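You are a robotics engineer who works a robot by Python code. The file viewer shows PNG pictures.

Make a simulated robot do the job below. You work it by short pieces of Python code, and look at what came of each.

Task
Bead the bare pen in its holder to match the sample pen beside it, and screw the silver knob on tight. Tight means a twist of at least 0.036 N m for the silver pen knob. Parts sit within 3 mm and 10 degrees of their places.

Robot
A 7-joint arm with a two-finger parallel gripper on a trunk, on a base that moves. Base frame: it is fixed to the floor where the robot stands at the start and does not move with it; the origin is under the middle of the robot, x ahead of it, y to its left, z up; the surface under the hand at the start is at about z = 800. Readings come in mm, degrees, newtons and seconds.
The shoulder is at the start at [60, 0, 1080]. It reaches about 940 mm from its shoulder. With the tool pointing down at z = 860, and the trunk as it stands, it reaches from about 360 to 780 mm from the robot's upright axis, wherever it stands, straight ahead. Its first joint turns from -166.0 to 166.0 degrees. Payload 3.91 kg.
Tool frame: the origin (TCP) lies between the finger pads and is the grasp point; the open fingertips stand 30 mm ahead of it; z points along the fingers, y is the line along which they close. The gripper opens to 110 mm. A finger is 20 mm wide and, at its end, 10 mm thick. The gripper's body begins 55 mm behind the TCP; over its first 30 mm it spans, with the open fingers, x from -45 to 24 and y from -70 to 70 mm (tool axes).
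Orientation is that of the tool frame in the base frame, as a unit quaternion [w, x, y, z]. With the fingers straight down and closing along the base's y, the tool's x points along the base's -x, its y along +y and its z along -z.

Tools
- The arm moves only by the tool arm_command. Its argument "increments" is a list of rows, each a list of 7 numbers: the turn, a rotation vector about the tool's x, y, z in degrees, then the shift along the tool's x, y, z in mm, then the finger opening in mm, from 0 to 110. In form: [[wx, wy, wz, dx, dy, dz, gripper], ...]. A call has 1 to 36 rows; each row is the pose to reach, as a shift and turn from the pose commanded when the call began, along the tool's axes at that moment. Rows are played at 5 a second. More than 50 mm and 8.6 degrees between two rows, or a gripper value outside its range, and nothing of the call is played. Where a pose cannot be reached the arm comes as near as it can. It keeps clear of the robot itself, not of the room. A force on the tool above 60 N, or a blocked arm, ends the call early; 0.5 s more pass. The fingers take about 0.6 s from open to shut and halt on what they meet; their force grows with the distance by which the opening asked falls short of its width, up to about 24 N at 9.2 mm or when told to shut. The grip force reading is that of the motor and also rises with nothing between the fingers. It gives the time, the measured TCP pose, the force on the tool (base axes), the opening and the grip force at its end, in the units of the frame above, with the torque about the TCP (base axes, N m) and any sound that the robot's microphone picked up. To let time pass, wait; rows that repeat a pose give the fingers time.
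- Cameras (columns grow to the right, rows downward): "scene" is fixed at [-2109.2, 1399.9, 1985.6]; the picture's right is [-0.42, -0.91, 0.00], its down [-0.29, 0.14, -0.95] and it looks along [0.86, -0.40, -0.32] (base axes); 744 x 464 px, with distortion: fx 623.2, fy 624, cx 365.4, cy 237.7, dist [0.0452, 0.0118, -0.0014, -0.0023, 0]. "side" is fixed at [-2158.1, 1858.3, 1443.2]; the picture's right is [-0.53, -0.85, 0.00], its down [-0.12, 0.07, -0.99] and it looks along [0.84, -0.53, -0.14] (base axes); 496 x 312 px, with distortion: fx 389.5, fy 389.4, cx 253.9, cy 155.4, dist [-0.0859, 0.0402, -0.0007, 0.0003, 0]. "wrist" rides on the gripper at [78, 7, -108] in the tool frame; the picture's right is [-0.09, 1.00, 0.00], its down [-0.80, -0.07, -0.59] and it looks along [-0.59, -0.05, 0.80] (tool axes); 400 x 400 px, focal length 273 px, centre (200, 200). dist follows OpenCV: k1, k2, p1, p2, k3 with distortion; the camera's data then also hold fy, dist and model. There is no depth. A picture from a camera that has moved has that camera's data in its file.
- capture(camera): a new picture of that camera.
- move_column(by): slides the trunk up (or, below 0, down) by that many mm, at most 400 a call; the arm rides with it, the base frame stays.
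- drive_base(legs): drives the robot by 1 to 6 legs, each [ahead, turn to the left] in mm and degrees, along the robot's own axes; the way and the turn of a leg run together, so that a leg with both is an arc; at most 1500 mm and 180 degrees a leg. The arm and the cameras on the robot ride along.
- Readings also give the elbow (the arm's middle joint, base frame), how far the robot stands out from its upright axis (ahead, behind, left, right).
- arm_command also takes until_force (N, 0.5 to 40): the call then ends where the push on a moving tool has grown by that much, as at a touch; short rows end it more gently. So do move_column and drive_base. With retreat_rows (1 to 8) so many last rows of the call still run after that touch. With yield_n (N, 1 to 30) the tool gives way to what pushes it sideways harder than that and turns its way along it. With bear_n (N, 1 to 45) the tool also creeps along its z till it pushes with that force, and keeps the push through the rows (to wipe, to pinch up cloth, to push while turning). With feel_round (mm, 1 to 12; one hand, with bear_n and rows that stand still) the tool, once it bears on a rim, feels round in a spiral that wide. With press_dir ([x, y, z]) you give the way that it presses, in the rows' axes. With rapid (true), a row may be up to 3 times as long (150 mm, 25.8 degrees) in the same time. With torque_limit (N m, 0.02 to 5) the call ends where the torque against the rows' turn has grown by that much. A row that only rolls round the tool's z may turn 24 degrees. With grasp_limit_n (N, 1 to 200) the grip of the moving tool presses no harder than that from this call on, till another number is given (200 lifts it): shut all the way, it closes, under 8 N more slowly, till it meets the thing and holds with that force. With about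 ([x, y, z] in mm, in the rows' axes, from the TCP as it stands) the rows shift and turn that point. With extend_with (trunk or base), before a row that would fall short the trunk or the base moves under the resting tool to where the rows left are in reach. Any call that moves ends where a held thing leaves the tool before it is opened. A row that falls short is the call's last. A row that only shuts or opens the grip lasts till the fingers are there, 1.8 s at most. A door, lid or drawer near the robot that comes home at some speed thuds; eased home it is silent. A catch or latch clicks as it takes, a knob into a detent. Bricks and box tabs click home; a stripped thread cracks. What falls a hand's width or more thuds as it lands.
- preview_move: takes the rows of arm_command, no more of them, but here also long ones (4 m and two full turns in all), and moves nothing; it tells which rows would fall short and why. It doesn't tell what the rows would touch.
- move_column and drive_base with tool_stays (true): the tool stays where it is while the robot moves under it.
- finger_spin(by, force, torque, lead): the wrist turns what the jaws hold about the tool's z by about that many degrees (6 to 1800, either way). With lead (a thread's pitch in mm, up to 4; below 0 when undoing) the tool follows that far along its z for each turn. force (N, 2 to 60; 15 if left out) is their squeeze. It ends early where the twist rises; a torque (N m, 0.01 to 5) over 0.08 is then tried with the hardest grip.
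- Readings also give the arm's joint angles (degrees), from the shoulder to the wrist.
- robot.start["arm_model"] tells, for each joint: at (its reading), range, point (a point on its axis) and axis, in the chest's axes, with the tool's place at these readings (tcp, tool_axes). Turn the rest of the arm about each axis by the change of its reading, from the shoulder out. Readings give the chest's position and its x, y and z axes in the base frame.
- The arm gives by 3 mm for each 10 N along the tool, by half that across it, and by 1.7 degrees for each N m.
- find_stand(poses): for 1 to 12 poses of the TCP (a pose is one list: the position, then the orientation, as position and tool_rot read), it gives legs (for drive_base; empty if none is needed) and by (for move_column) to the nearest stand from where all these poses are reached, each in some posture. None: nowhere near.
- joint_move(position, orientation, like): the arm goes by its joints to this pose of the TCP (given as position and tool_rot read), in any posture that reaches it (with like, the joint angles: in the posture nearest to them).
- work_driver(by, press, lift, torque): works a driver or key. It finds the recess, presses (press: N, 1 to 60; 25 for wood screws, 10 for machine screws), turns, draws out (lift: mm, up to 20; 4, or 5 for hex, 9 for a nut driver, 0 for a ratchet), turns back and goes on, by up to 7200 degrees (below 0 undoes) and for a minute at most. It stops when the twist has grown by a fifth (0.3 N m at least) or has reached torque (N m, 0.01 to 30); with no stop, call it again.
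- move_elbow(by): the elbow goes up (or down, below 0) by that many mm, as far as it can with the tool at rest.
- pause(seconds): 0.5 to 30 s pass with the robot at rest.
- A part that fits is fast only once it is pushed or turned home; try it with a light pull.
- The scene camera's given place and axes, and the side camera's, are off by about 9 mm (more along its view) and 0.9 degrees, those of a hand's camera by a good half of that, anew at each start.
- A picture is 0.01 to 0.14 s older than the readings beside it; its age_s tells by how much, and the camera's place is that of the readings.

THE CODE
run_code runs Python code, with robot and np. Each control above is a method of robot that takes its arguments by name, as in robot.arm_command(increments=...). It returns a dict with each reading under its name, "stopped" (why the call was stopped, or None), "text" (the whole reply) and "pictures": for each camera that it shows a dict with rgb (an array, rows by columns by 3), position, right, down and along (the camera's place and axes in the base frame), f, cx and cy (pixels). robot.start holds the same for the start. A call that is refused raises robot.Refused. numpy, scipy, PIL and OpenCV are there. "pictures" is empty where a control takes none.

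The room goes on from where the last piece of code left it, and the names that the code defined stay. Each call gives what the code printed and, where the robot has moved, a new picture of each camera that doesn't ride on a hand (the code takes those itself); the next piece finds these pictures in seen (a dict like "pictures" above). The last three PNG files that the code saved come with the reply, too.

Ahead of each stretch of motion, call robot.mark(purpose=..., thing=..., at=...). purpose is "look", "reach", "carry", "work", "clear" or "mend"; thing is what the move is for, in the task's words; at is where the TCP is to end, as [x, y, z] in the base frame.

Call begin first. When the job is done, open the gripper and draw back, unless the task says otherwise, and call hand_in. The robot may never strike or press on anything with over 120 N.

Request:
begin()

```text
The code runs in /workdir/runs/start0.
time_s: 0.0
position: [460.9, -100.4, 1096.7]
tool_rot: [0.0, 0.0, 1.0, 0.0]
contact_force: [-0.1, -0.2, 0.1]
moment: [0.0, -0.01, -0.01]
finger_gap: 110.2
grasp_force: 0.0
joint angles: [11.2, 8.6, -3.4, 112.4, 0.6, 59.0, -14.9]
elbow: [152.6, -22.4, 1451.3]
trunk travel left (down, up): [-525.0, 85.0]
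robot x, y, heading: [1.1, -1.8, 0.2]
stands out: [513.0, 250.0, 272.0, 258.0]
chest position: [-0.2, 0.5, 1078.4]
chest axes: [[1.0, 0.0, 0.0], [0.0, 1.0, 0.0], [0.0, 0.0, 1.0]]
at 0 s; pictures: scene, side
```

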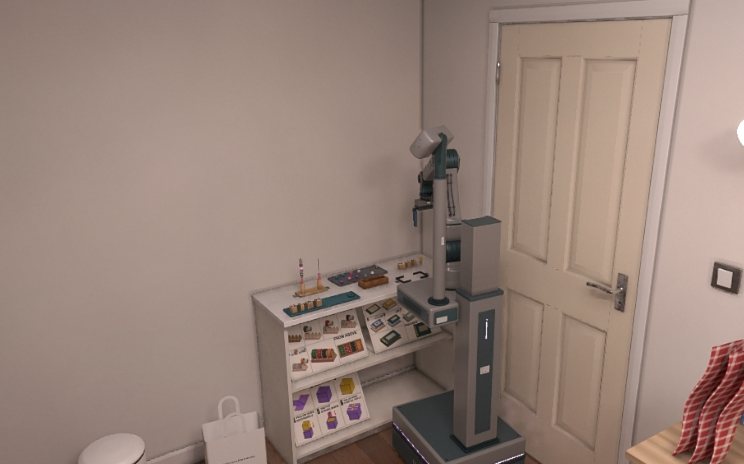

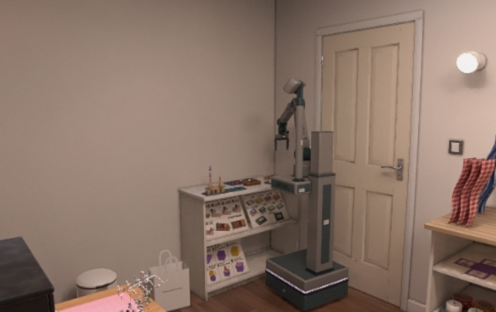

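```python
from PIL import Image
import cv2, json
print(robot.start.keys())
print({k:v for k,v in robot.start.items() if k not in('pictures','text')})
r=robot.capture(camera='wrist')
print(r.keys())
p=r['pictures']['wrist']
print({k:v for k,v in p.items() if k!='rgb'})
Image.fromarray(p['rgb']).resize((1000,1000),Image.LANCZOS).save('w0.png')
s=robot.start['pictures']['scene']
print({k:v for k,v in s.items() if k!='rgb'})
Image.fromarray(s['rgb']).crop((240,220,470,400)).resize((1380,1080),Image.LANCZOS).save('s0.png')
```

```text
dict_keys(['stopped', 'text', 'time_s', 'position', 'tool_rot', 'contact_force', 'moment', 'finger_gap', 'grasp_force', 'joint angles', 'elbow', 'trunk travel left (down, up)', 'robot x, y, heading', 'stands out', 'chest position', 'chest axes', 'pictures', 'arm_model'])
{'stopped': None, 'time_s': 0.0, 'position': [460.9, -100.4, 1096.7], 'tool_rot': [0.0, 0.0, 1.0, 0.0], 'contact_force': [-0.1, -0.2, 0.1], 'moment': [0.0, -0.01, -0.01], 'finger_gap': 110.2, 'grasp_force': 0.0, 'joint angles': [11.2, 8.6, -3.4, 112.4, 0.6, 59.0, -14.9], 'elbow': [152.6, -22.4, 1451.3], 'trunk travel left (down, up)': [-525.0, 85.0], 'robot x, y, heading': [1.1, -1.8, 0.2], 'stands out': [513.0, 250.0, 272.0, 258.0], 'chest position': [-0.2, 0.5, 1078.4], 'chest axes': [[1.0, 0.0, 0.0], [0.0, 1.0, 0.0], [0.0, 0.0, 1.0]], 'arm_model': {'at': [11.21, 8.63, -3.37, 112.38, 0.59, 59.01, -14.85], 'range': [[-164.0, 164.0], [-84.0, 118.0], [-147.0, 147.0], [2.0, 147.0], [-164.0, 164.0], [-115.0, 115.0], [-172.0, 172.0]], 'point': [[60.0, 0.0, -159.9], [60.0, -0.1, 0.1], [76.7, -3.4, 112.8], [152.0, -20.6, 370.1], [263.7, -49.8, 344.8], [461.0, -102.1, 222.3], [461.0, -102.1, 152.3]], 'axis': [[0.0, 0.0, -1.0], [0.1945, 0.9809, 0.0001], [0.1471, -0.0292, 0.9887], [0.2512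, 0.9679, -0.0088], [0.8286, -0.2197, -0.5148], [0.2564, 0.9666, 0.0001], [0.0001, 0.0, -1.0]], 'slides': [False, False, False, False, False, False, False], 'tcp': [461.0, -102.1, 17.3], 'tool_axes': [[-1.0, 0.0, -0.0001], [0.0, 1.0, 0.0], [0.0001, 0.0, -1.0]]}}
dict_keys(['stopped', 'text', 'taken', 'pictures'])
{'position': array([ 383. ,  -94.3, 1207.6]), 'right': array([8.94e-02, 9.96e-01, 8.00e-04]), 'down': array([ 0.8003, -0.0725,  0.5952]), 'along': array([ 0.5929, -0.0525, -0.8036]), 'f': 272.7, 'cx': 200.0, 'cy': 200.0, 'age_s': 0.097}
{'position': array([-2109.2,  1399.9,  1985.6]), 'right': array([-0.4231, -0.9061,  0.    ]), 'down': array([-0.294 ,  0.1372, -0.9459]), 'along': array([ 0.8571, -0.4002, -0.3244]), 'f': 623.2, 'cx': 365.4, 'cy': 237.7, 'fy': 624.0, 'dist': array([ 0.0452,  0.0118, -0.0014, -0.0023,  0.    ]), 'model': 'radial', 'age_s': 0.073}
at 0 s; pictures: w0.png, s0.png
```

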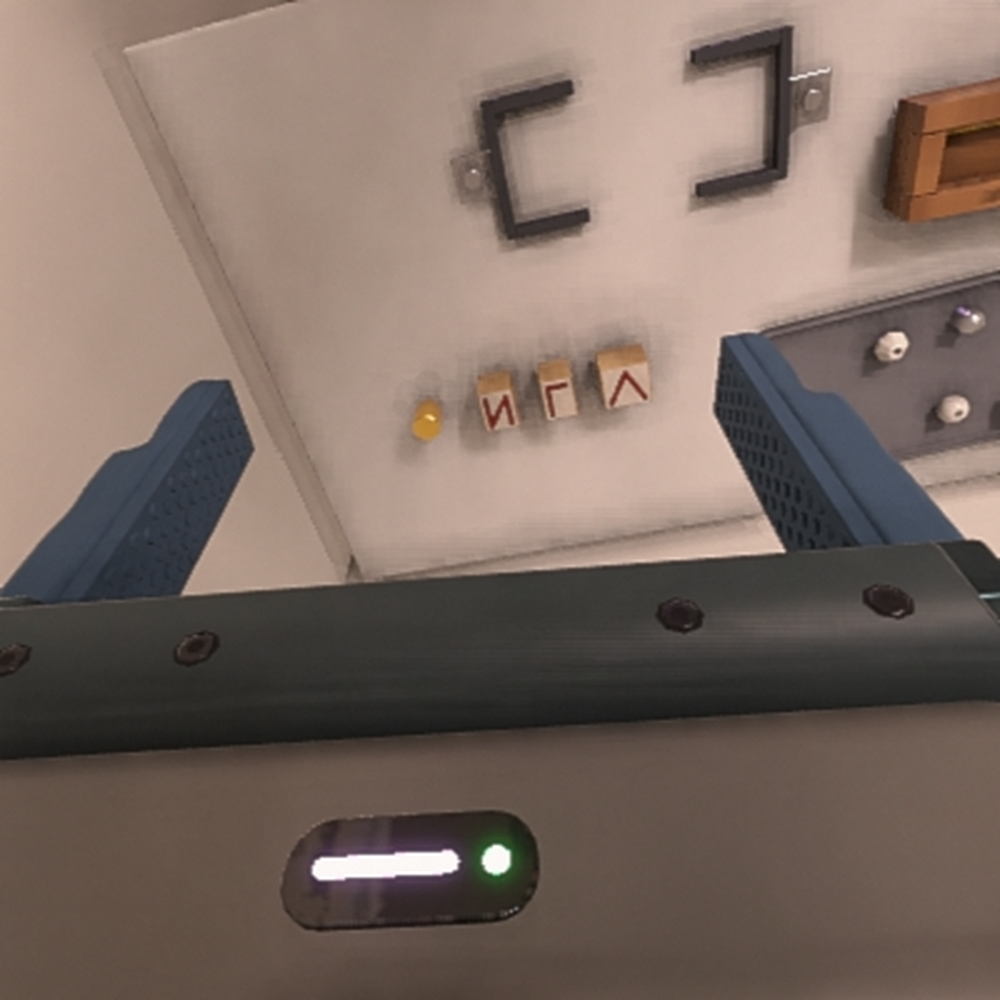

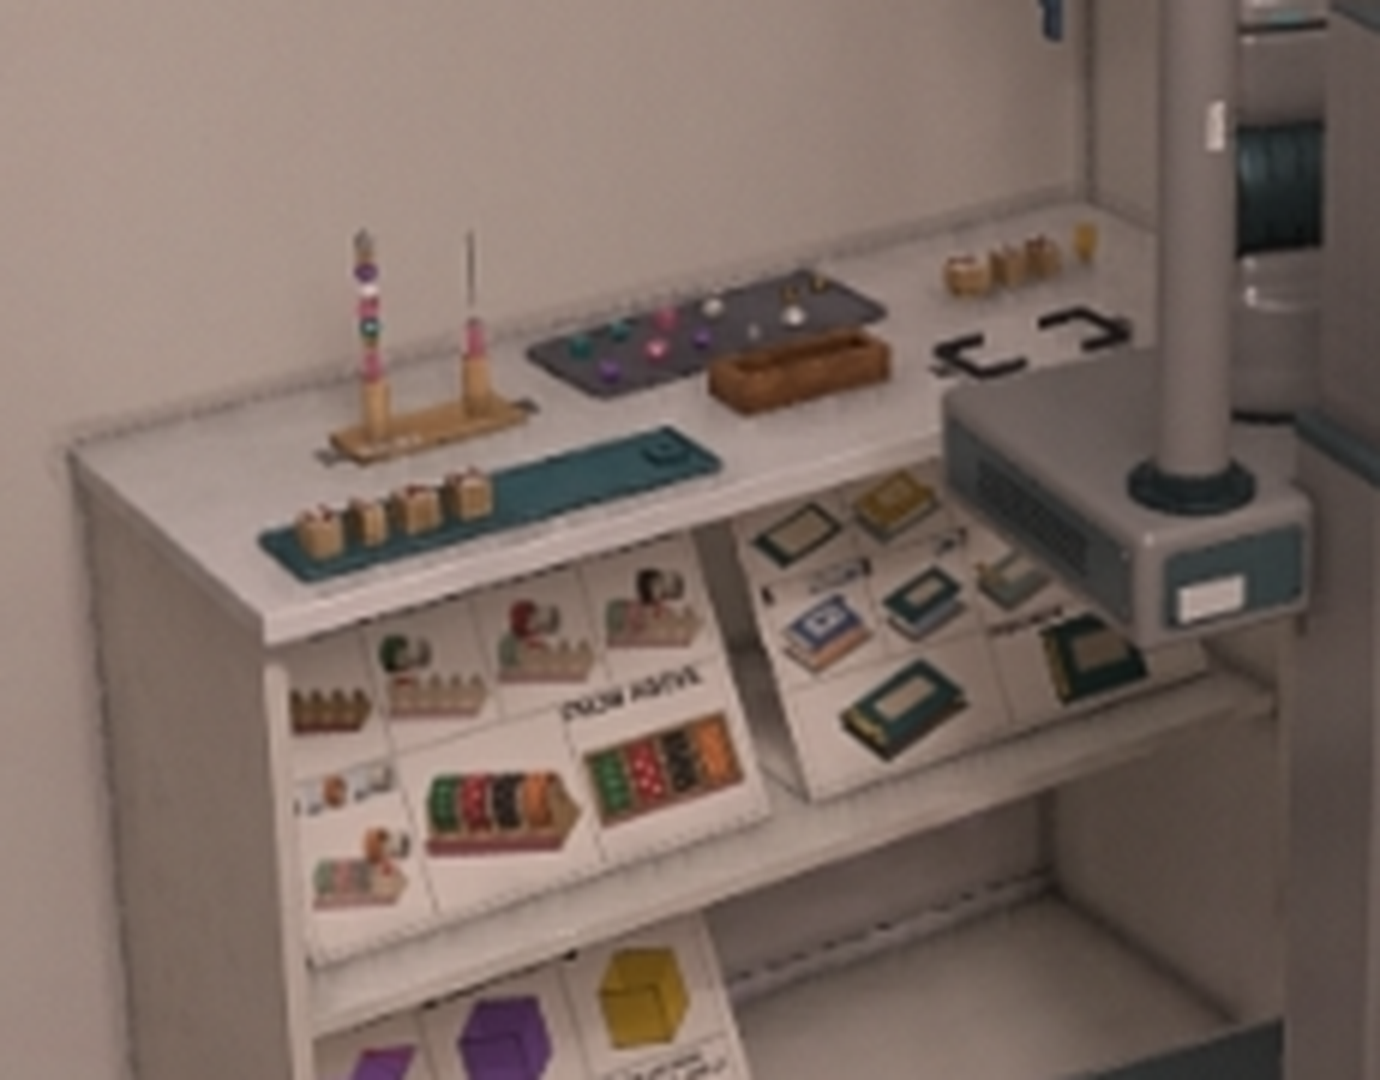

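```python
from scipy.spatial.transform import Rotation as Rot
def ray(p,u,v):
    if 'dist' in p:
        K=np.array([[p['f'],0,p['cx']],[0,p.get('fy',p['f']),p['cy']],[0,0,1.]])
        x,y=cv2.undistortPoints(np.array([[[u,v]]],float),K,np.array(p['dist'],float))[0,0]
    else:
        x=(u-p['cx'])/p['f'];y=(v-p['cy'])/p['f']
    d=np.array(p['along'])+x*np.array(p['right'])+y*np.array(p['down'])
    return np.array(p['position'],float),d/np.linalg.norm(d)
def onz(p,u,v,z):
    o,d=ray(p,u,v);return o+d*(z-o[2])/d[2]
def proj(p,X):
    q=np.array(X,float)-p['position']
    x=q@p['right']/(q@p['along']);y=q@p['down']/(q@p['along'])
    if 'dist' in p:
        k1,k2,p1,p2,k3=p['dist'];r2=x*x+y*y;k=1+k1*r2+k2*r2**2+k3*r2**3
        x,y=x*k+2*p1*x*y+p2*(r2+2*x*x),y*k+p1*(r2+2*y*y)+2*p2*x*y
    return np.array([p['cx']+p['f']*x,p['cy']+p.get('fy',p['f'])*y])
np.set_printoptions(precision=1,suppress=True)
W0=p
S0=s
def sc(u,v): return (240+u/6,220+v/6)
for n,(u,v) in dict(sample=(376,435),bare=(478,412),teal1=(581,350),teal2=(620,331),purp1=(610,374),pink1=(656,352),pink2=(667,320),purp2=(702,340),white1=(713,309),silver=(754,335),white2=(794,318),gold1=(790,297),gold2=(820,287),corner=(268,625),cornerb=(70,445),cornerR=(1085,205),L=(966,290),yellow=(1086,258)).items():
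    print(n,onz(s,*sc(u,v),805))
for n,(u,v) in dict(a=(891,347),b=(968,320),c=(953,409),L=(622,380),yellow=(427,420),corner=(125,48),cornerb=(358,580)).items():
    print(n,onz(p,u/2.5,v/2.5,805))
Image.fromarray(s['rgb']).crop((285,250,335,305)).resize((1000,1100),Image.BICUBIC).save('s1.png')
sd=robot.start['pictures']['side']
Image.fromarray(sd['rgb']).crop((170,150,290,230)).resize((1200,800),Image.BICUBIC).save('s2.png')
```

```text
sample [423. 539. 805.]
bare [430.9 451.7 805. ]
teal1 [513.1 330.1 805. ]
teal2 [537.1 285.2 805. ]
purp1 [457.  328.1 805. ]
pink1 [483.3 276.3 805. ]
pink2 [542.6 240.3 805. ]
purp2 [490.6 231.7 805. ]
white1 [548.5 195.4 805. ]
silver [482.2 188.4 805. ]
white2 [501.7 142.4 805. ]
gold1 [545.5 125.2 805. ]
gold2 [555.3  92.1 805. ]
corner [149.7 715.  805. ]
cornerb [505.1 757.7 805. ]
cornerR [ 633.6 -212.6  805. ]
L [496.4 -17.5 805. ]
yellow [ 518.5 -147.6  805. ]
a [582.7 135.6 805. ]
b [568.7 178.4 805. ]
c [631.8 188.1 805. ]
L [590.5 -32.9 805. ]
yellow [ 608.6 -163.7  805. ]
corner [ 387.4 -279.8  805. ]
cornerb [ 749.5 -241.6  805. ]
at 0 s; pictures: s1.png, s2.png
```

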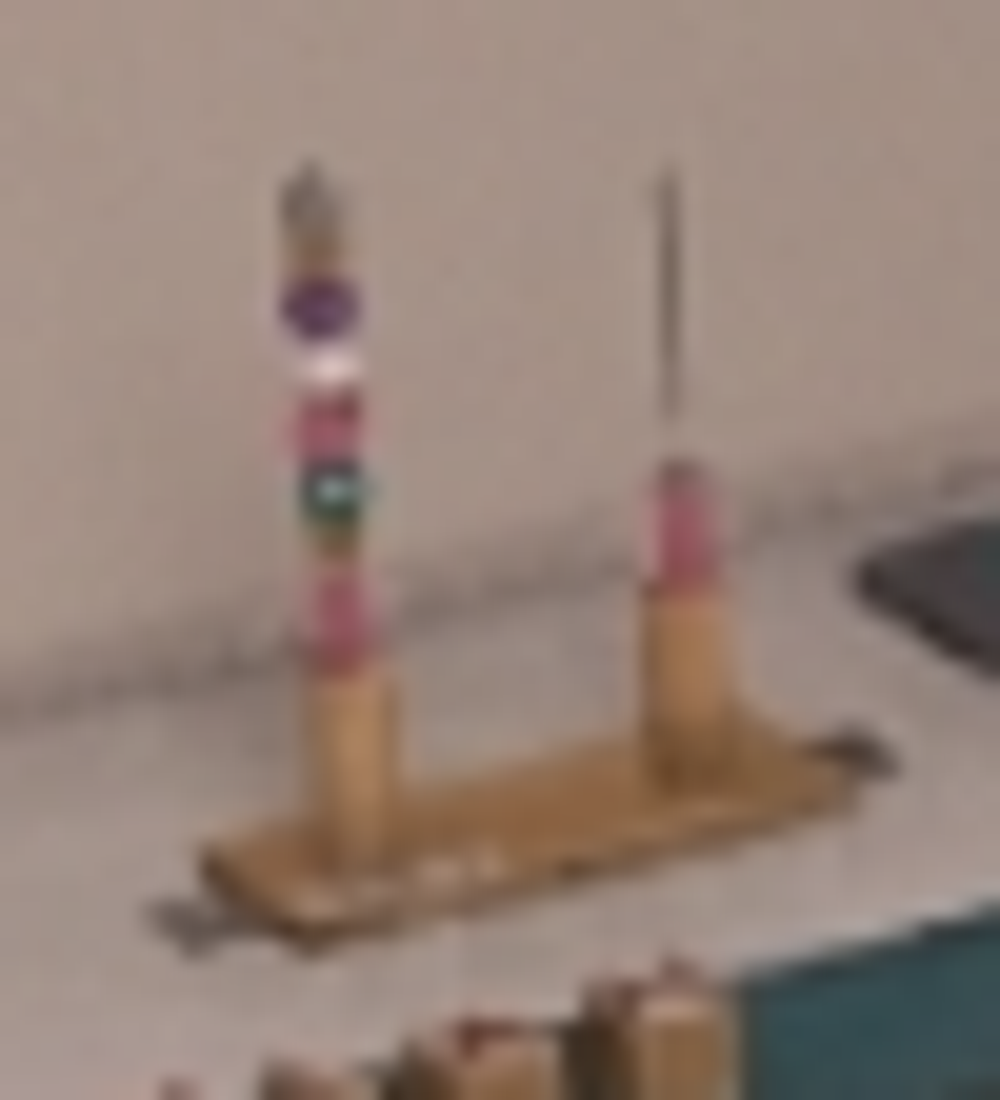

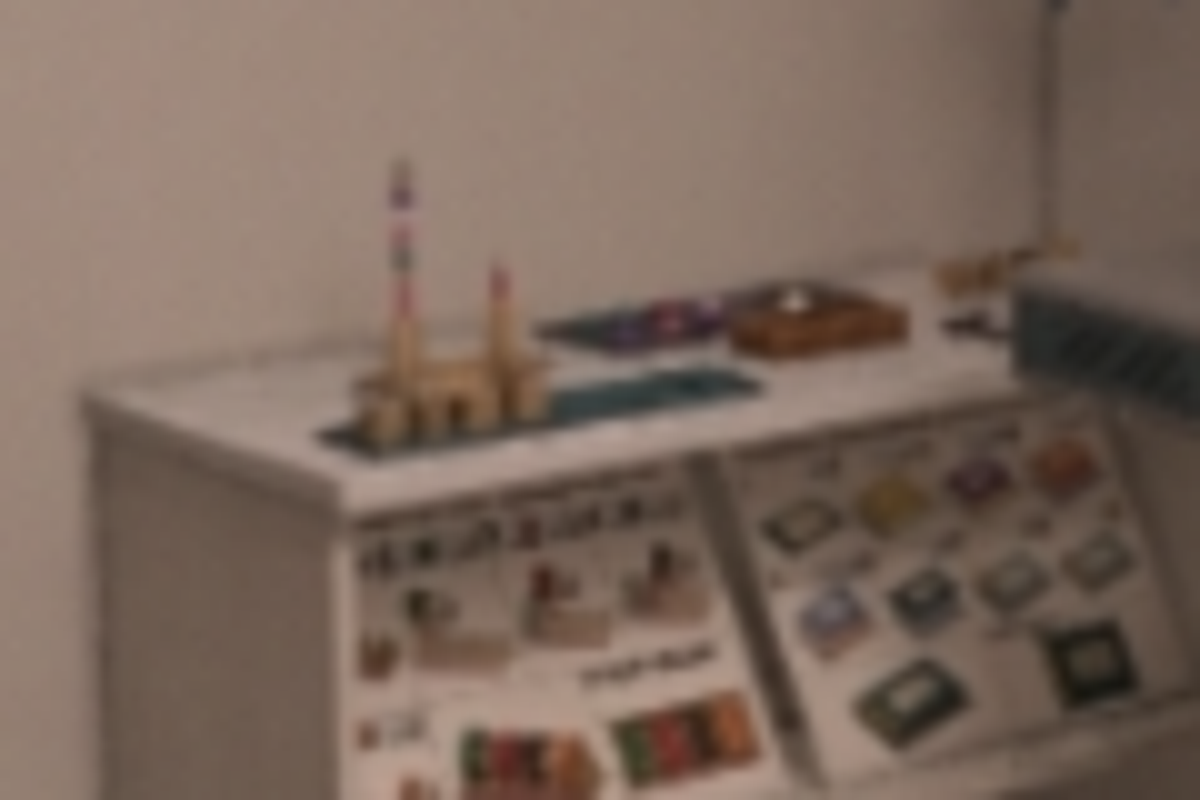

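```python
def crop(p,box,k,name,grid=10,interp=Image.BICUBIC):
    from PIL import ImageDraw
    im=Image.fromarray(p['rgb'] if isinstance(p,dict) else p).crop(box).resize(((box[2]-box[0])*k,(box[3]-box[1])*k),interp)
    d=ImageDraw.Draw(im)
    if grid:
        for u in range(-(-box[0]//grid)*grid,box[2],grid):
            x=(u-box[0]+.5)*k; d.line([(x,0),(x,8)],fill=(255,255,0)); d.text((x+2,8),str(u),fill=(255,255,0))
        for v in range(-(-box[1]//grid)*grid,box[3],grid):
            y=(v-box[1]+.5)*k; d.line([(0,y),(8,y)],fill=(255,255,0)); d.text((10,y-4),str(v),fill=(255,255,0))
    if name: im.save(name)
    return im
crop(S0,(320,170,450,300),9,'a.png')
crop(W0,(260,0,400,230),5,'b.png')
crop(S0,(100,240,330,464),5,'c.png',grid=20)
```

```text
at 0 s; pictures: a.png, b.png, c.png
```

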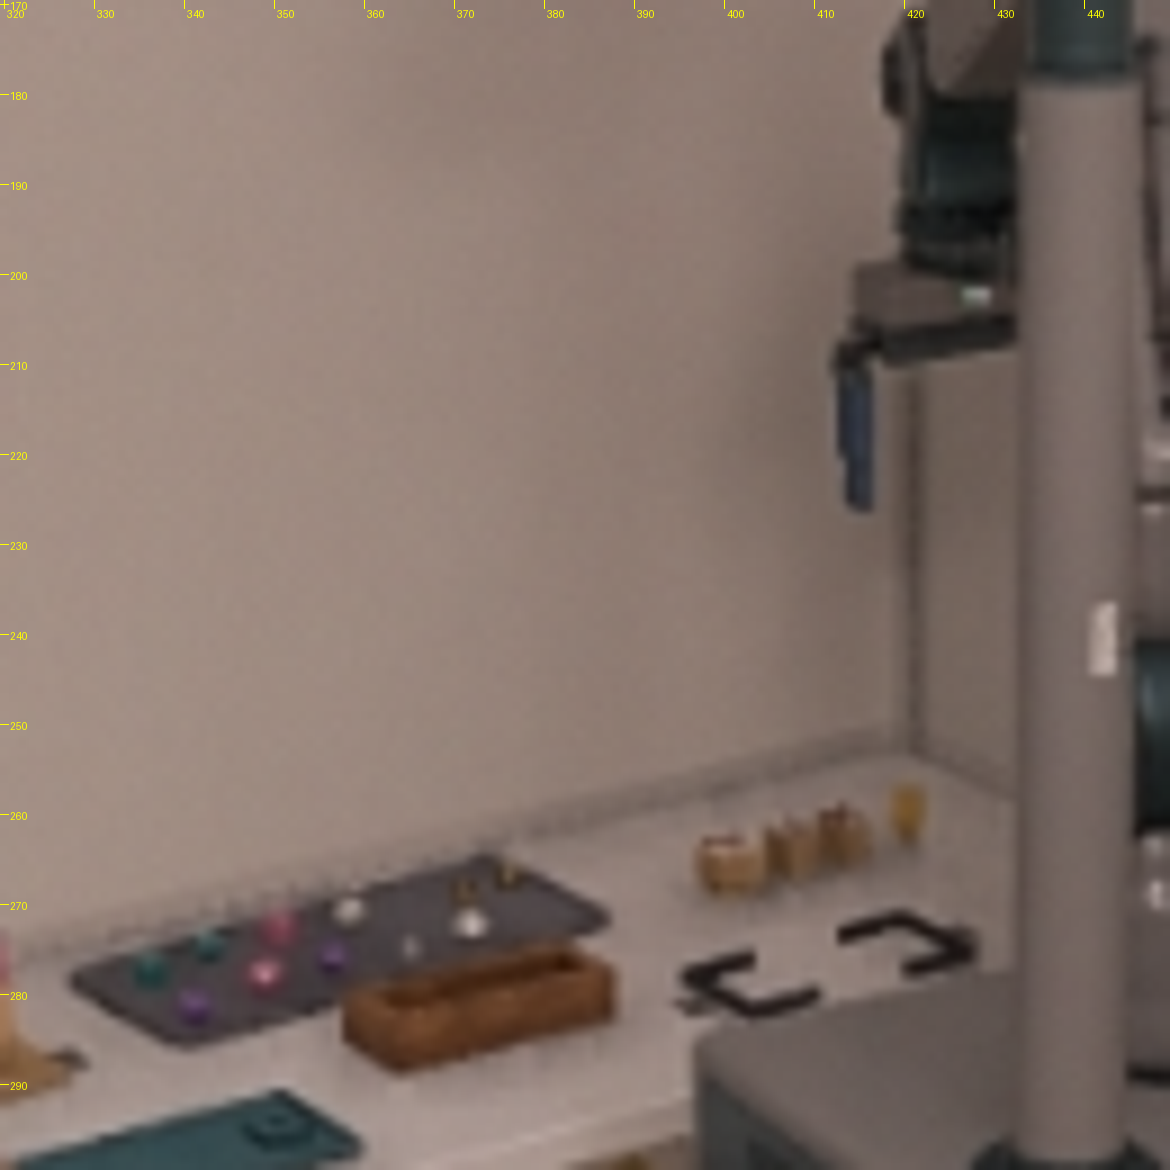

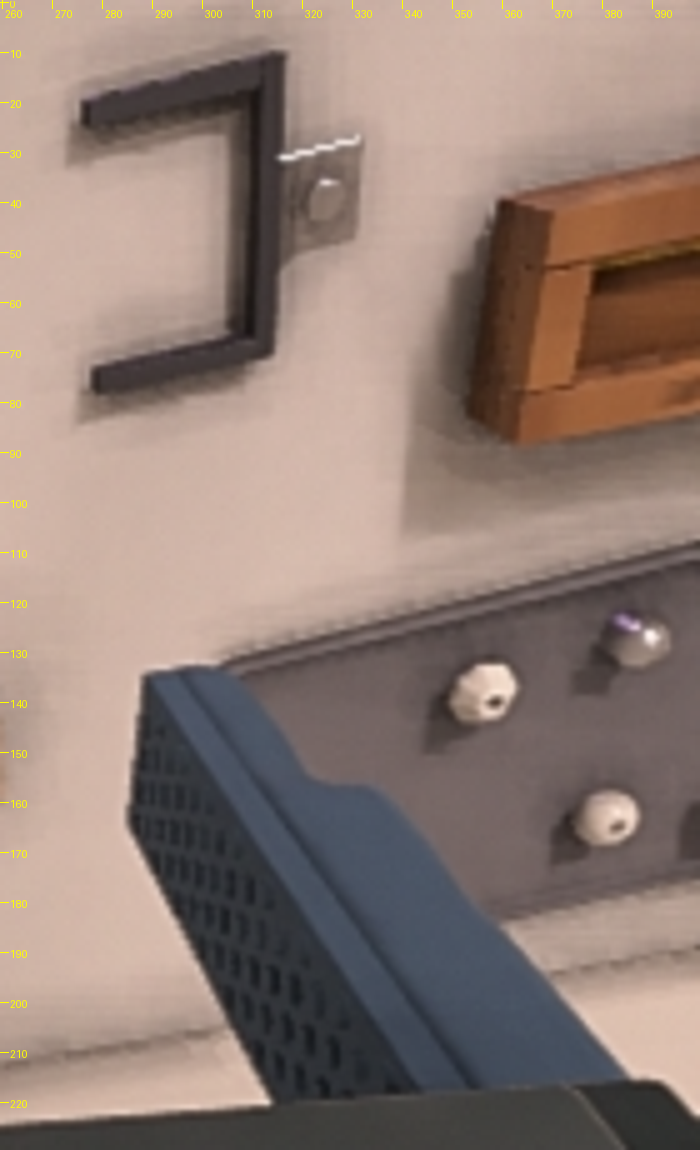

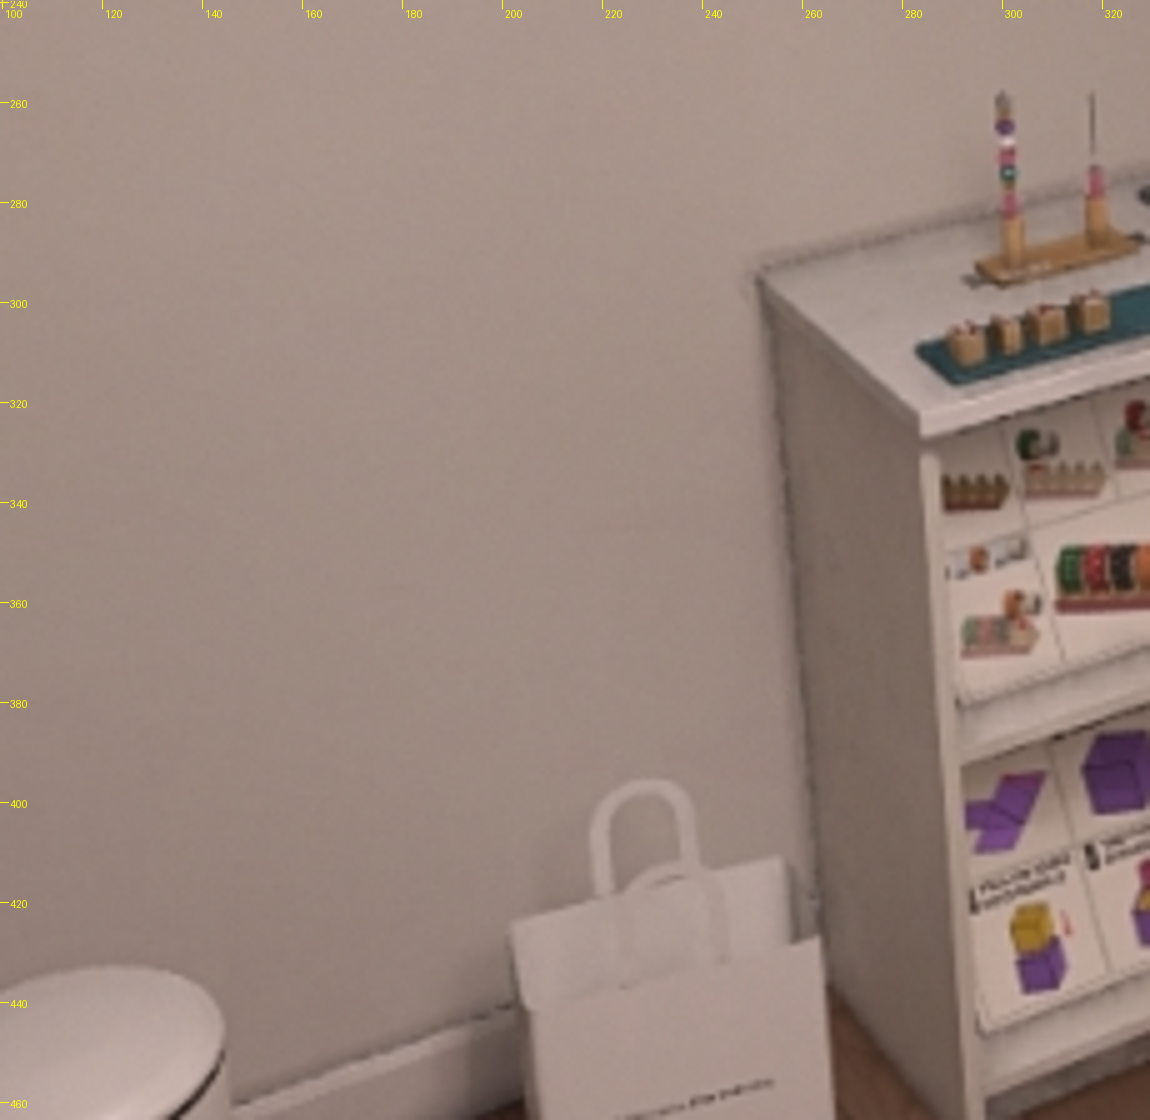

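```python
from scipy.optimize import least_squares
cor=[((371.8,272),(356.3,138),809),((358.3,270.5),(380.8,163.2),809),((365,274.6),(387,128),810),((420.4,260),(170.5,167.5),812),((400.6,265.5),(249,150),815),((403.5,281.5),(315,11),805),((396,277.5),(313,69),805)]
def adj(p,x):
    R=Rot.from_rotvec(np.radians(x[:3])).as_matrix();q=dict(p)
    for k in('right','down','along'):q[k]=R@p[k]
    q['position']=p['position']+x[3:6];return q
def res(x):
    q=adj(S0,x);r=[]
    for a,b,z in cor: r+=list(proj(q,onz(W0,*b,z+x[6]))-a)
    r+=list(proj(q,[460.9,-40.4,1066.7])-(415,226.3))
    return np.r_[r,x[:3]/.9,x[3:6]/9,x[6]/10]
o=least_squares(res,np.zeros(7));print(o.x,o.fun)
SC=adj(S0,o.x)
est={}
for n,(u,v) in dict(sample=(376,435),bare=(478,412),teal1=(581,350),teal2=(620,331),purp1=(610,374),pink1=(656,352),pink2=(667,320),purp2=(702,340),white1=(713,309),silver=(754,335),white2=(794,318),gold1=(790,297),gold2=(820,287),corner=(268,625),cornerb=(70,445),cornerR=(1085,205)).items():
    a=np.array(sc(u,v))-.5
    est[n]=onz(SC,*a,808 if 'corner' not in n else 800);print(n,est[n])
for z in range(860,1010,10):
    print(z,proj(SC,[*est['sample'][:2],z]),proj(SC,[*est['bare'][:2],z]))
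print(onz(W0,370,194,800),onz(W0,270,211,800),onz(W0,370,181,800),onz(W0,150,232,800))
```

```text
[ 0.  -0.5  0.4  1.8  0.8  1.8 -3. ] [ 0.1  0.1  0.4 -0.1  0.5 -0.5  0.   1.2  0.2  0.2 -0.3  0.2 -0.4 -0.2
 -0.7 -0.9  0.  -0.5  0.4  0.2  0.1  0.2 -0.3]
sample [487.3 543.3 808. ]
bare [496.  454.5 808. ]
teal1 [582.2 330.7 808. ]
teal2 [607.3 285.  808. ]
purp1 [523.9 328.7 808. ]
pink1 [551.4 275.9 808. ]
pink2 [613.3 239.2 808. ]
purp2 [559.3 230.6 808. ]
white1 [619.8 193.5 808. ]
silver [550.9 186.5 808. ]
white2 [571.4 139.6 808. ]
gold1 [617. 122. 808.]
gold2 [627.4  88.3 808. ]
corner [218.8 717.3 800. ]
cornerb [589.4 761.7 800. ]
cornerR [ 729.8 -233.4  800. ]
860 [301.8 281.8] [318.9 278.1]
870 [301.7 279.8] [318.8 276.1]
880 [301.6 277.8] [318.7 274.2]
890 [301.5 275.8] [318.7 272.2]
900 [301.5 273.9] [318.6 270.3]
910 [301.4 271.9] [318.6 268.3]
920 [301.3 269.9] [318.5 266.3]
930 [301.2 267.9] [318.5 264.3]
940 [301.1 265.9] [318.4 262.4]
950 [301.1 263.9] [318.3 260.4]
960 [301.  261.8] [318.3 258.4]
970 [300.9 259.8] [318.2 256.4]
980 [300.8 257.8] [318.2 254.4]
990 [300.8 255.8] [318.1 252.4]
1000 [300.7 253.8] [318.  250.4]
[698.1 190.4 800. ] [722.   10.4 800. ] [669.1 182.5 800. ] [ 755.3 -229.6  800. ]
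at 0 s; pictures: none, as the robot has not moved
```

```python
def avg(cam,n=8):
    ps=[robot.capture(camera=cam)['pictures'][cam] for _ in range(n)]
    q=dict(ps[-1]);q['f32']=np.mean([a['rgb'].astype(np.float32) for a in ps],0);q['rgb']=q['f32'].round().astype(np.uint8);return q
SA=avg('scene',16); SD=avg('side',16)
crop(SA,(290,252,390,300),14,'a.png')
crop(SA,(395,115,480,235),9,'b.png')
crop(SD,(260,70,340,160),12,'c.png')
for z in (1066,1150,1180,1230,1300): print(z,proj(SC,[461,-100,z]),proj(SC,[461+42,-100+91,z]))
def Rtool(yaw,tilt=0):
    # yaw about base z; tilt>0: fingers point forward (top of the hand leans back)
    return Rot.from_euler('z',yaw,degrees=True)*Rot.from_euler('y',-tilt,degrees=True)*Rot.from_quat([0,1,0,0])
def q2R(q): return Rot.from_quat([q[1],q[2],q[3],q[0]])
def R2q(R): x,y,z,w=R.as_quat(); return [w,x,y,z]
print(Rtool(0,10).as_matrix().round(2).tolist())
print(robot.find_stand(poses=[[627,88,832]+R2q(Rtool(8)),[582,331,832]+R2q(Rtool(8)),[496,454,1020]+R2q(Rtool(8)),[496,454,915]+R2q(Rtool(8)),[496,454,1020]+R2q(Rtool(8,10))])['text'])
```

```text
1066 [424.8 224. ] [404.7 224. ]
1150 [425.3 207.7] [405.  207.7]
1180 [425.5 201.8] [405.1 201.8]
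1230 [425.7 191.9] [405.2 191.9]
1300 [426.1 177.8] [405.5 177.9]
[[-0.98, 0.0, 0.17], [0.0, 1.0, 0.0], [-0.17, 0.0, -0.98]]
legs: [[0.0, -90.0], [-75.0, 0.0], [0.0, 90.0]]
by: 0.0
at 0 s; pictures: scene, side, a.png, b.png, c.png
```

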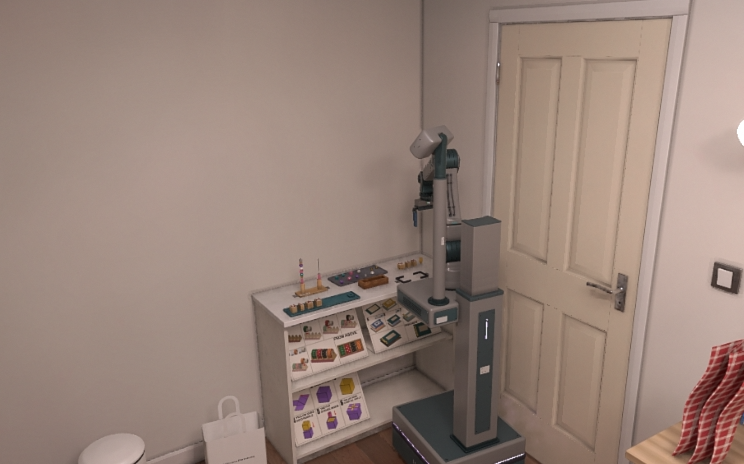

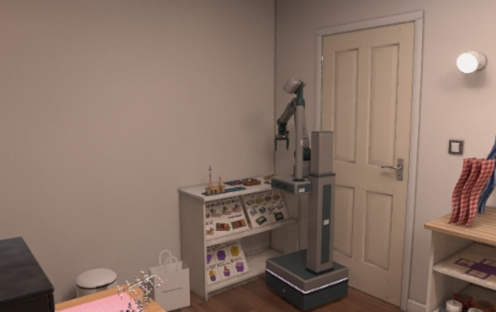

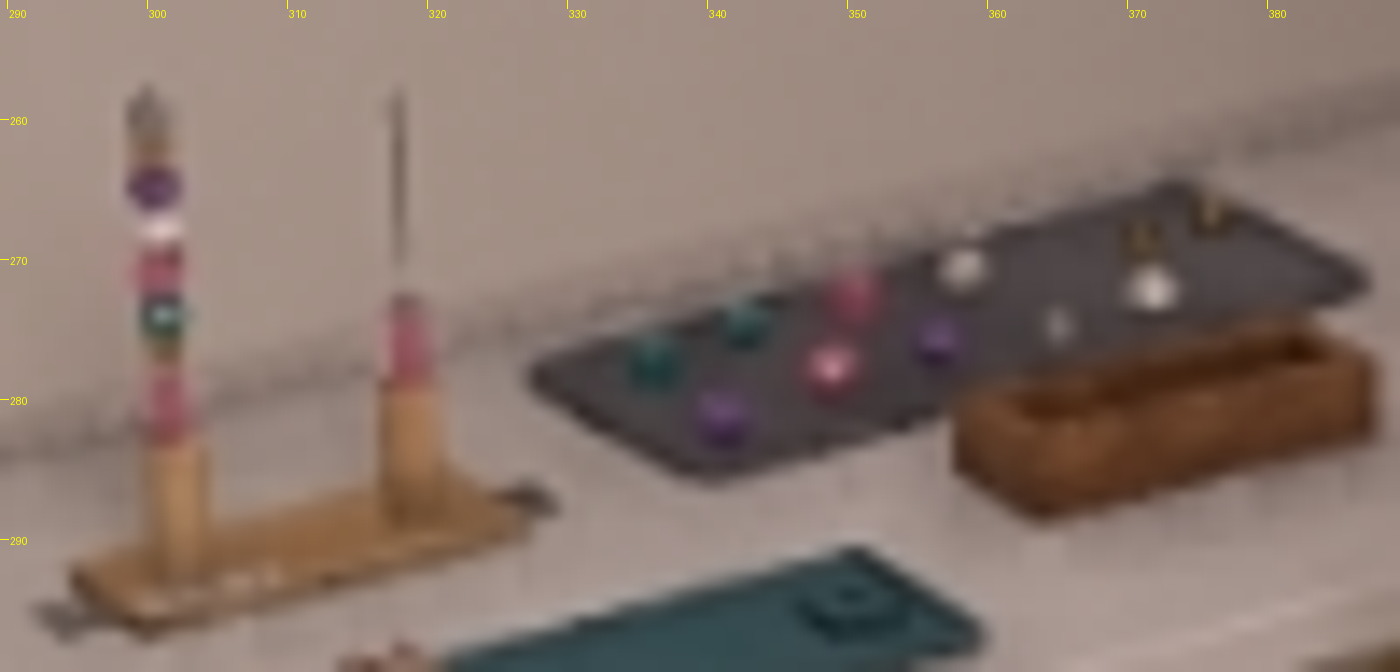

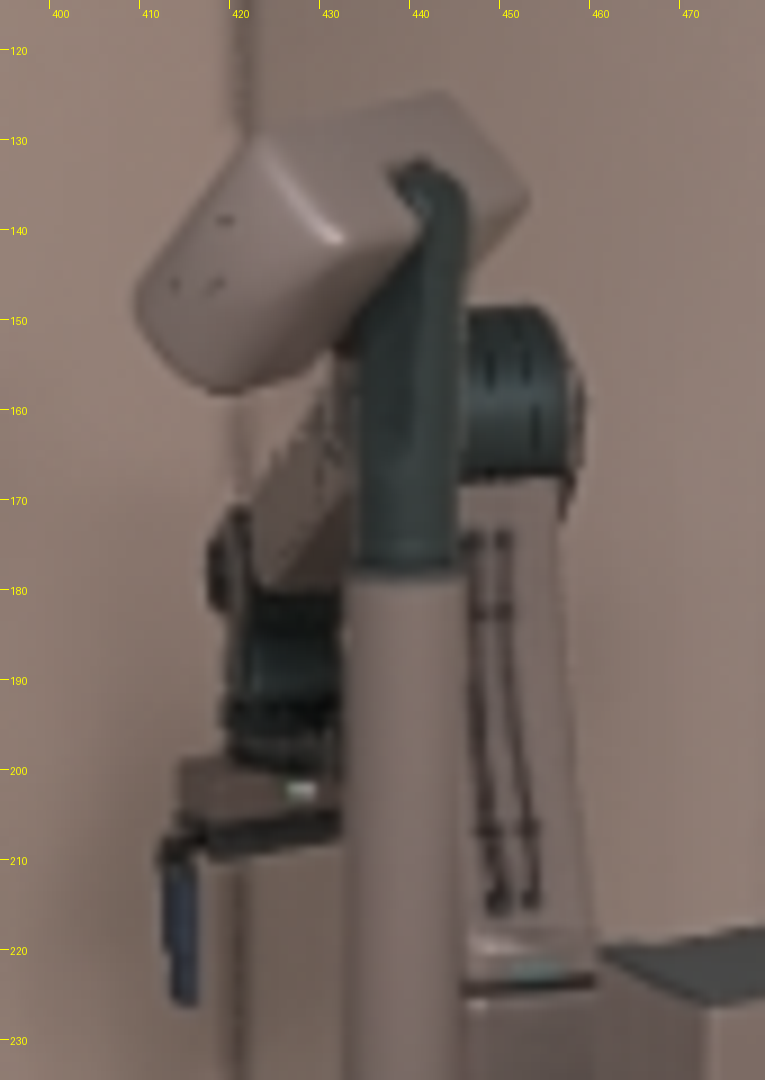

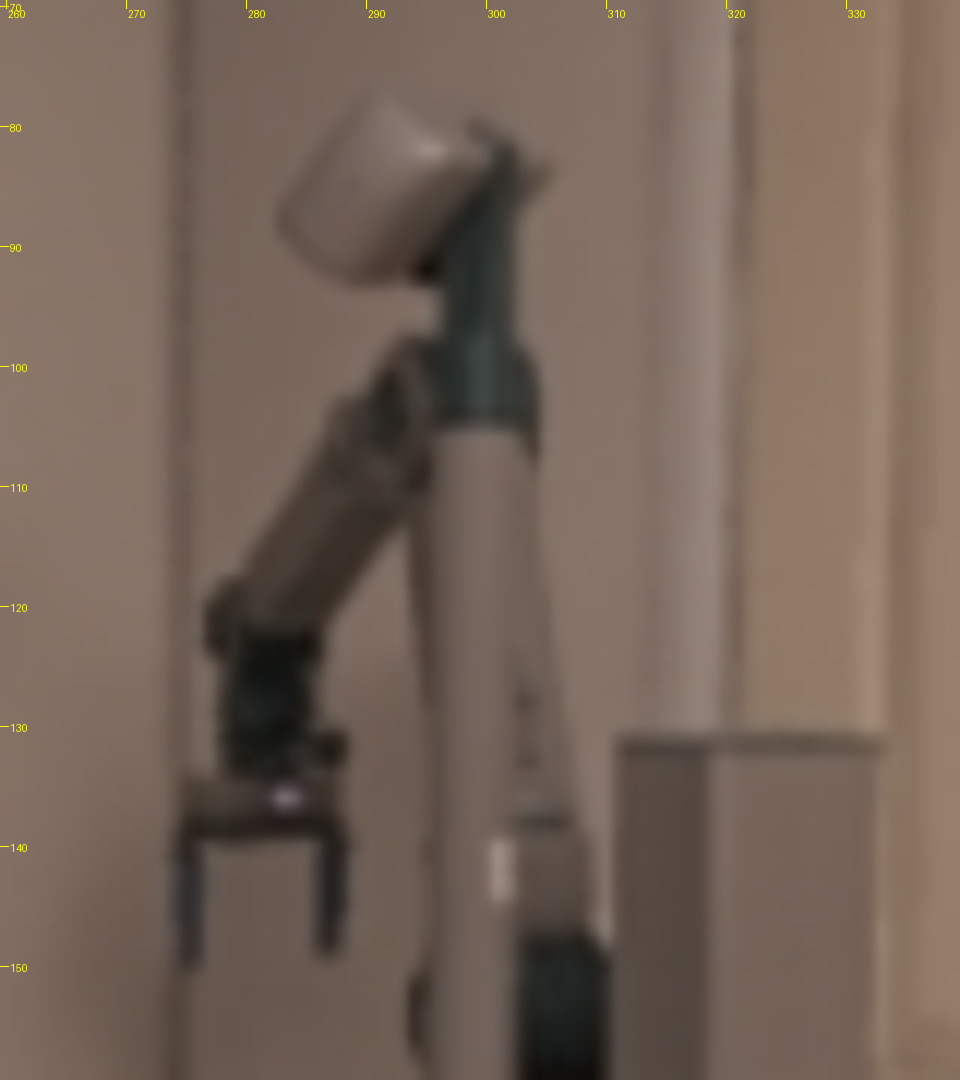

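```python
CMD=dict(p=np.array([461.,-101.,1096.7]),R=Rtool(0),g=110.)
def row(p,R,g,base=None):
    b=base or CMD
    return list((b['R'].inv()*R).as_rotvec(degrees=True))+list(b['R'].inv().apply(np.array(p,float)-b['p']))+[float(g)]
def pv(poses):
    r=robot.preview_move(increments=[row(p,R,30) for p,R in poses]);return r['text']
for name,P,R in [('gold',[627,88,832],Rtool(8)),('teal',[582,331,832],Rtool(8)),('rodhi',[496,454,1020],Rtool(8)),('rodhi2',[496,454,1040],Rtool(8)),('rodlo',[496,454,915],Rtool(8)),('rodtilt',[496,454,1020],Rtool(8,10)),('pink2',[613,239,832],Rtool(8))]:
    print(name,pv([(P,R)]))
    print('   ',robot.find_stand(poses=[P+R2q(R)])['text'].replace('\n',' '))
```

```text
gold every row is in reach
    legs: [] by: 0.0
teal every row is in reach
    legs: [[75.0, 0.0]] by: 0.0
rodhi every row is in reach
    legs: [[0.0, 45.0], [106.1, 0.0], [0.0, -45.0]] by: 0.0
rodhi2 every row is in reach
    legs: [[0.0, 45.0], [106.1, 0.0], [0.0, -45.0]] by: 0.0
rodlo every row is in reach
    legs: [[75.0, 0.0]] by: 0.0
rodtilt every row is in reach
    legs: [[75.0, 0.0]] by: 0.0
pink2 every row is in reach
    legs: [[0.0, -90.0], [-75.0, 0.0], [0.0, 90.0]] by: 0.0
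at 0 s; pictures: scene, side
```

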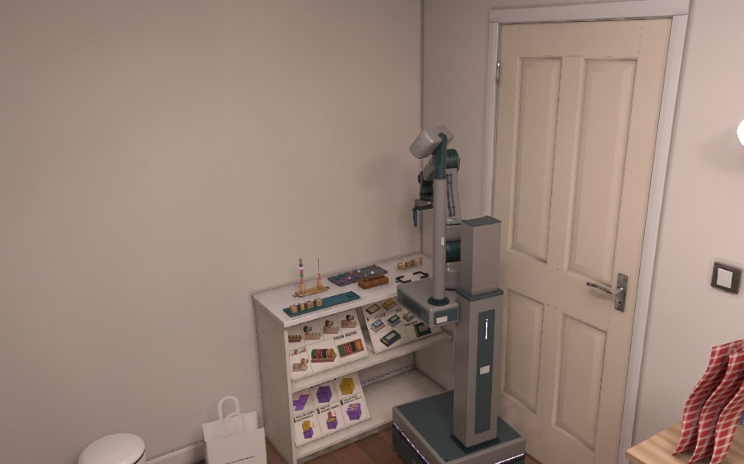

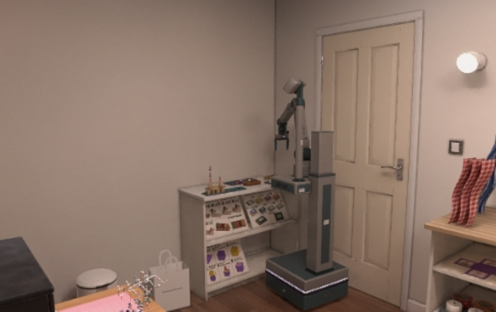

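```python
from scipy.spatial.transform import Slerp
LOG=[]
def path_rows(pts,R,g,speed=170,gfrac=(0,1),round_=40,minrows=2,hold=0):
    P=[CMD['p']]+[np.array(a,float) for a in pts]
    # round the corners
    D=[P[0]]
    for i in range(1,len(P)-1):
        a,b,c=P[i-1],P[i],P[i+1]
        la,lc=np.linalg.norm(b-a),np.linalg.norm(c-b)
        ra=min(round_,la*.5);rc=min(round_,lc*.5)
        s,e=b+(a-b)/la*ra,b+(c-b)/lc*rc
        for t in np.linspace(0,1,12): D.append((1-t)**2*s+2*t*(1-t)*b+t*t*e)
    D.append(P[-1]);D=np.array(D)
    L=np.r_[0,np.cumsum(np.linalg.norm(np.diff(D,axis=0),axis=1))]
    ang=np.degrees((CMD['R'].inv()*R).magnitude())
    n=int(max(minrows,np.ceil(L[-1]*1.33/(speed*.2)),np.ceil(ang*1.34/7)))
    t=np.arange(1,n+1)/n;a=.25;v=1/(1-a)
    s=np.where(t<a,v*t*t/(2*a),np.where(t>1-a,1-v*(1-t)**2/(2*a),v*(t-a/2)));s=np.clip(s,0,1)
    sl=Slerp([0,1],Rot.concatenate([CMD['R'],R]))
    rows=[]
    for si in s:
        p=np.array([np.interp(si*L[-1],L,D[:,k]) for k in range(3)])
        f=np.clip((si-gfrac[0])/(gfrac[1]-gfrac[0]),0,1)
        rows.append(row(p,sl(si),CMD['g']+(g-CMD['g'])*f))
    return rows+[rows[-1]]*hold
def brief(r):
    R=q2R(r['tool_rot']);e=(R*CMD['R'].inv()).as_rotvec(degrees=True)
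    print('t',r['time_s'],'stop',r['stopped'],'pos',r['position'],'cmd',CMD['p'],'rot err',e.round(2).tolist(),'F',r['contact_force'],'M',r['moment'],'gap',r['finger_gap'],'gf',r['grasp_force'])
def go(pts,R=None,g=None,kw={},**k):
    global LAST
    R=R or CMD['R'];g=CMD['g'] if g is None else g
    if np.ndim(pts)==1: pts=[pts]
    rows=path_rows(pts,R,g,**k)
    assert len(rows)<=36,len(rows)
    r=robot.arm_command(increments=rows,**kw);LAST=r
    if r['stopped']: CMD.update(p=np.array(r['position'],float),R=R,g=g);print(r['text'])
    else: CMD.update(p=np.array(pts[-1],float),R=R,g=g)
    brief(r);LOG.append((dict(CMD),{k:v for k,v in r.items() if k!='pictures'}))
    for l in r['text'].split('\n'):
        if any(w in l for w in('sound','heard','short','thud','click')): print('  !',l)
    return r
V={}
def snap(name,n=6):
    q=avg('wrist',n);q['cmd']=dict(CMD);q['read']={k:v for k,v in LAST.items() if k!='pictures'};V[name]=q
    print(name,'cam in cmd tool frame',CMD['R'].inv().apply(q['position']-CMD['p']))
    return q
LAST=robot.start
snap('start')
robot.mark(purpose='reach',thing='first gold spacer bead',at=[617,122,835])
r=go([555,110,985],Rtool(8),30)
print(r['text'])
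q=snap('m1');crop(q,(0,0,400,240),4,'a.png',grid=20)
```

```text
start cam in cmd tool frame [  78.     6.7 -110.9]
t 3.0 stop None pos [553.2, 111.9, 985.1] cmd [555. 110. 985.] rot err [-0.13, 0.22, -0.09] F [-0.3, 0.3, 0.5] M [-0.03, -0.01, 0.01] gap 30.3 gf 0.1
time_s: 3.0
position: [553.2, 111.9, 985.1]
tool_rot: [-0.002, -0.069, 0.998, -0.001]
contact_force: [-0.3, 0.3, 0.5]
moment: [-0.03, -0.01, 0.01]
finger_gap: 30.3
grasp_force: 0.1
joint angles: [-9.1, 29.4, 4.7, 101.9, -3.1, 49.1, 7.3]
elbow: [277.8, 35.1, 1392.5]
joints allow a turn about the tool's z of: [220.0, -230.0]
trunk travel left (down, up): [-525.0, 85.0]
robot x, y, heading: [1.1, -1.8, 0.2]
stands out: [609.0, 250.0, 273.0, 258.0]
chest position: [0.0, 0.8, 1078.4]
chest axes: [[1.0, 0.0, -0.0002], [0.0, 1.0, -0.0003], [0.0002, 0.0003, 1.0]]
m1 cam in cmd tool frame [  76.5    8.3 -110.5]
at 3 s; pictures: scene, side, a.png
```

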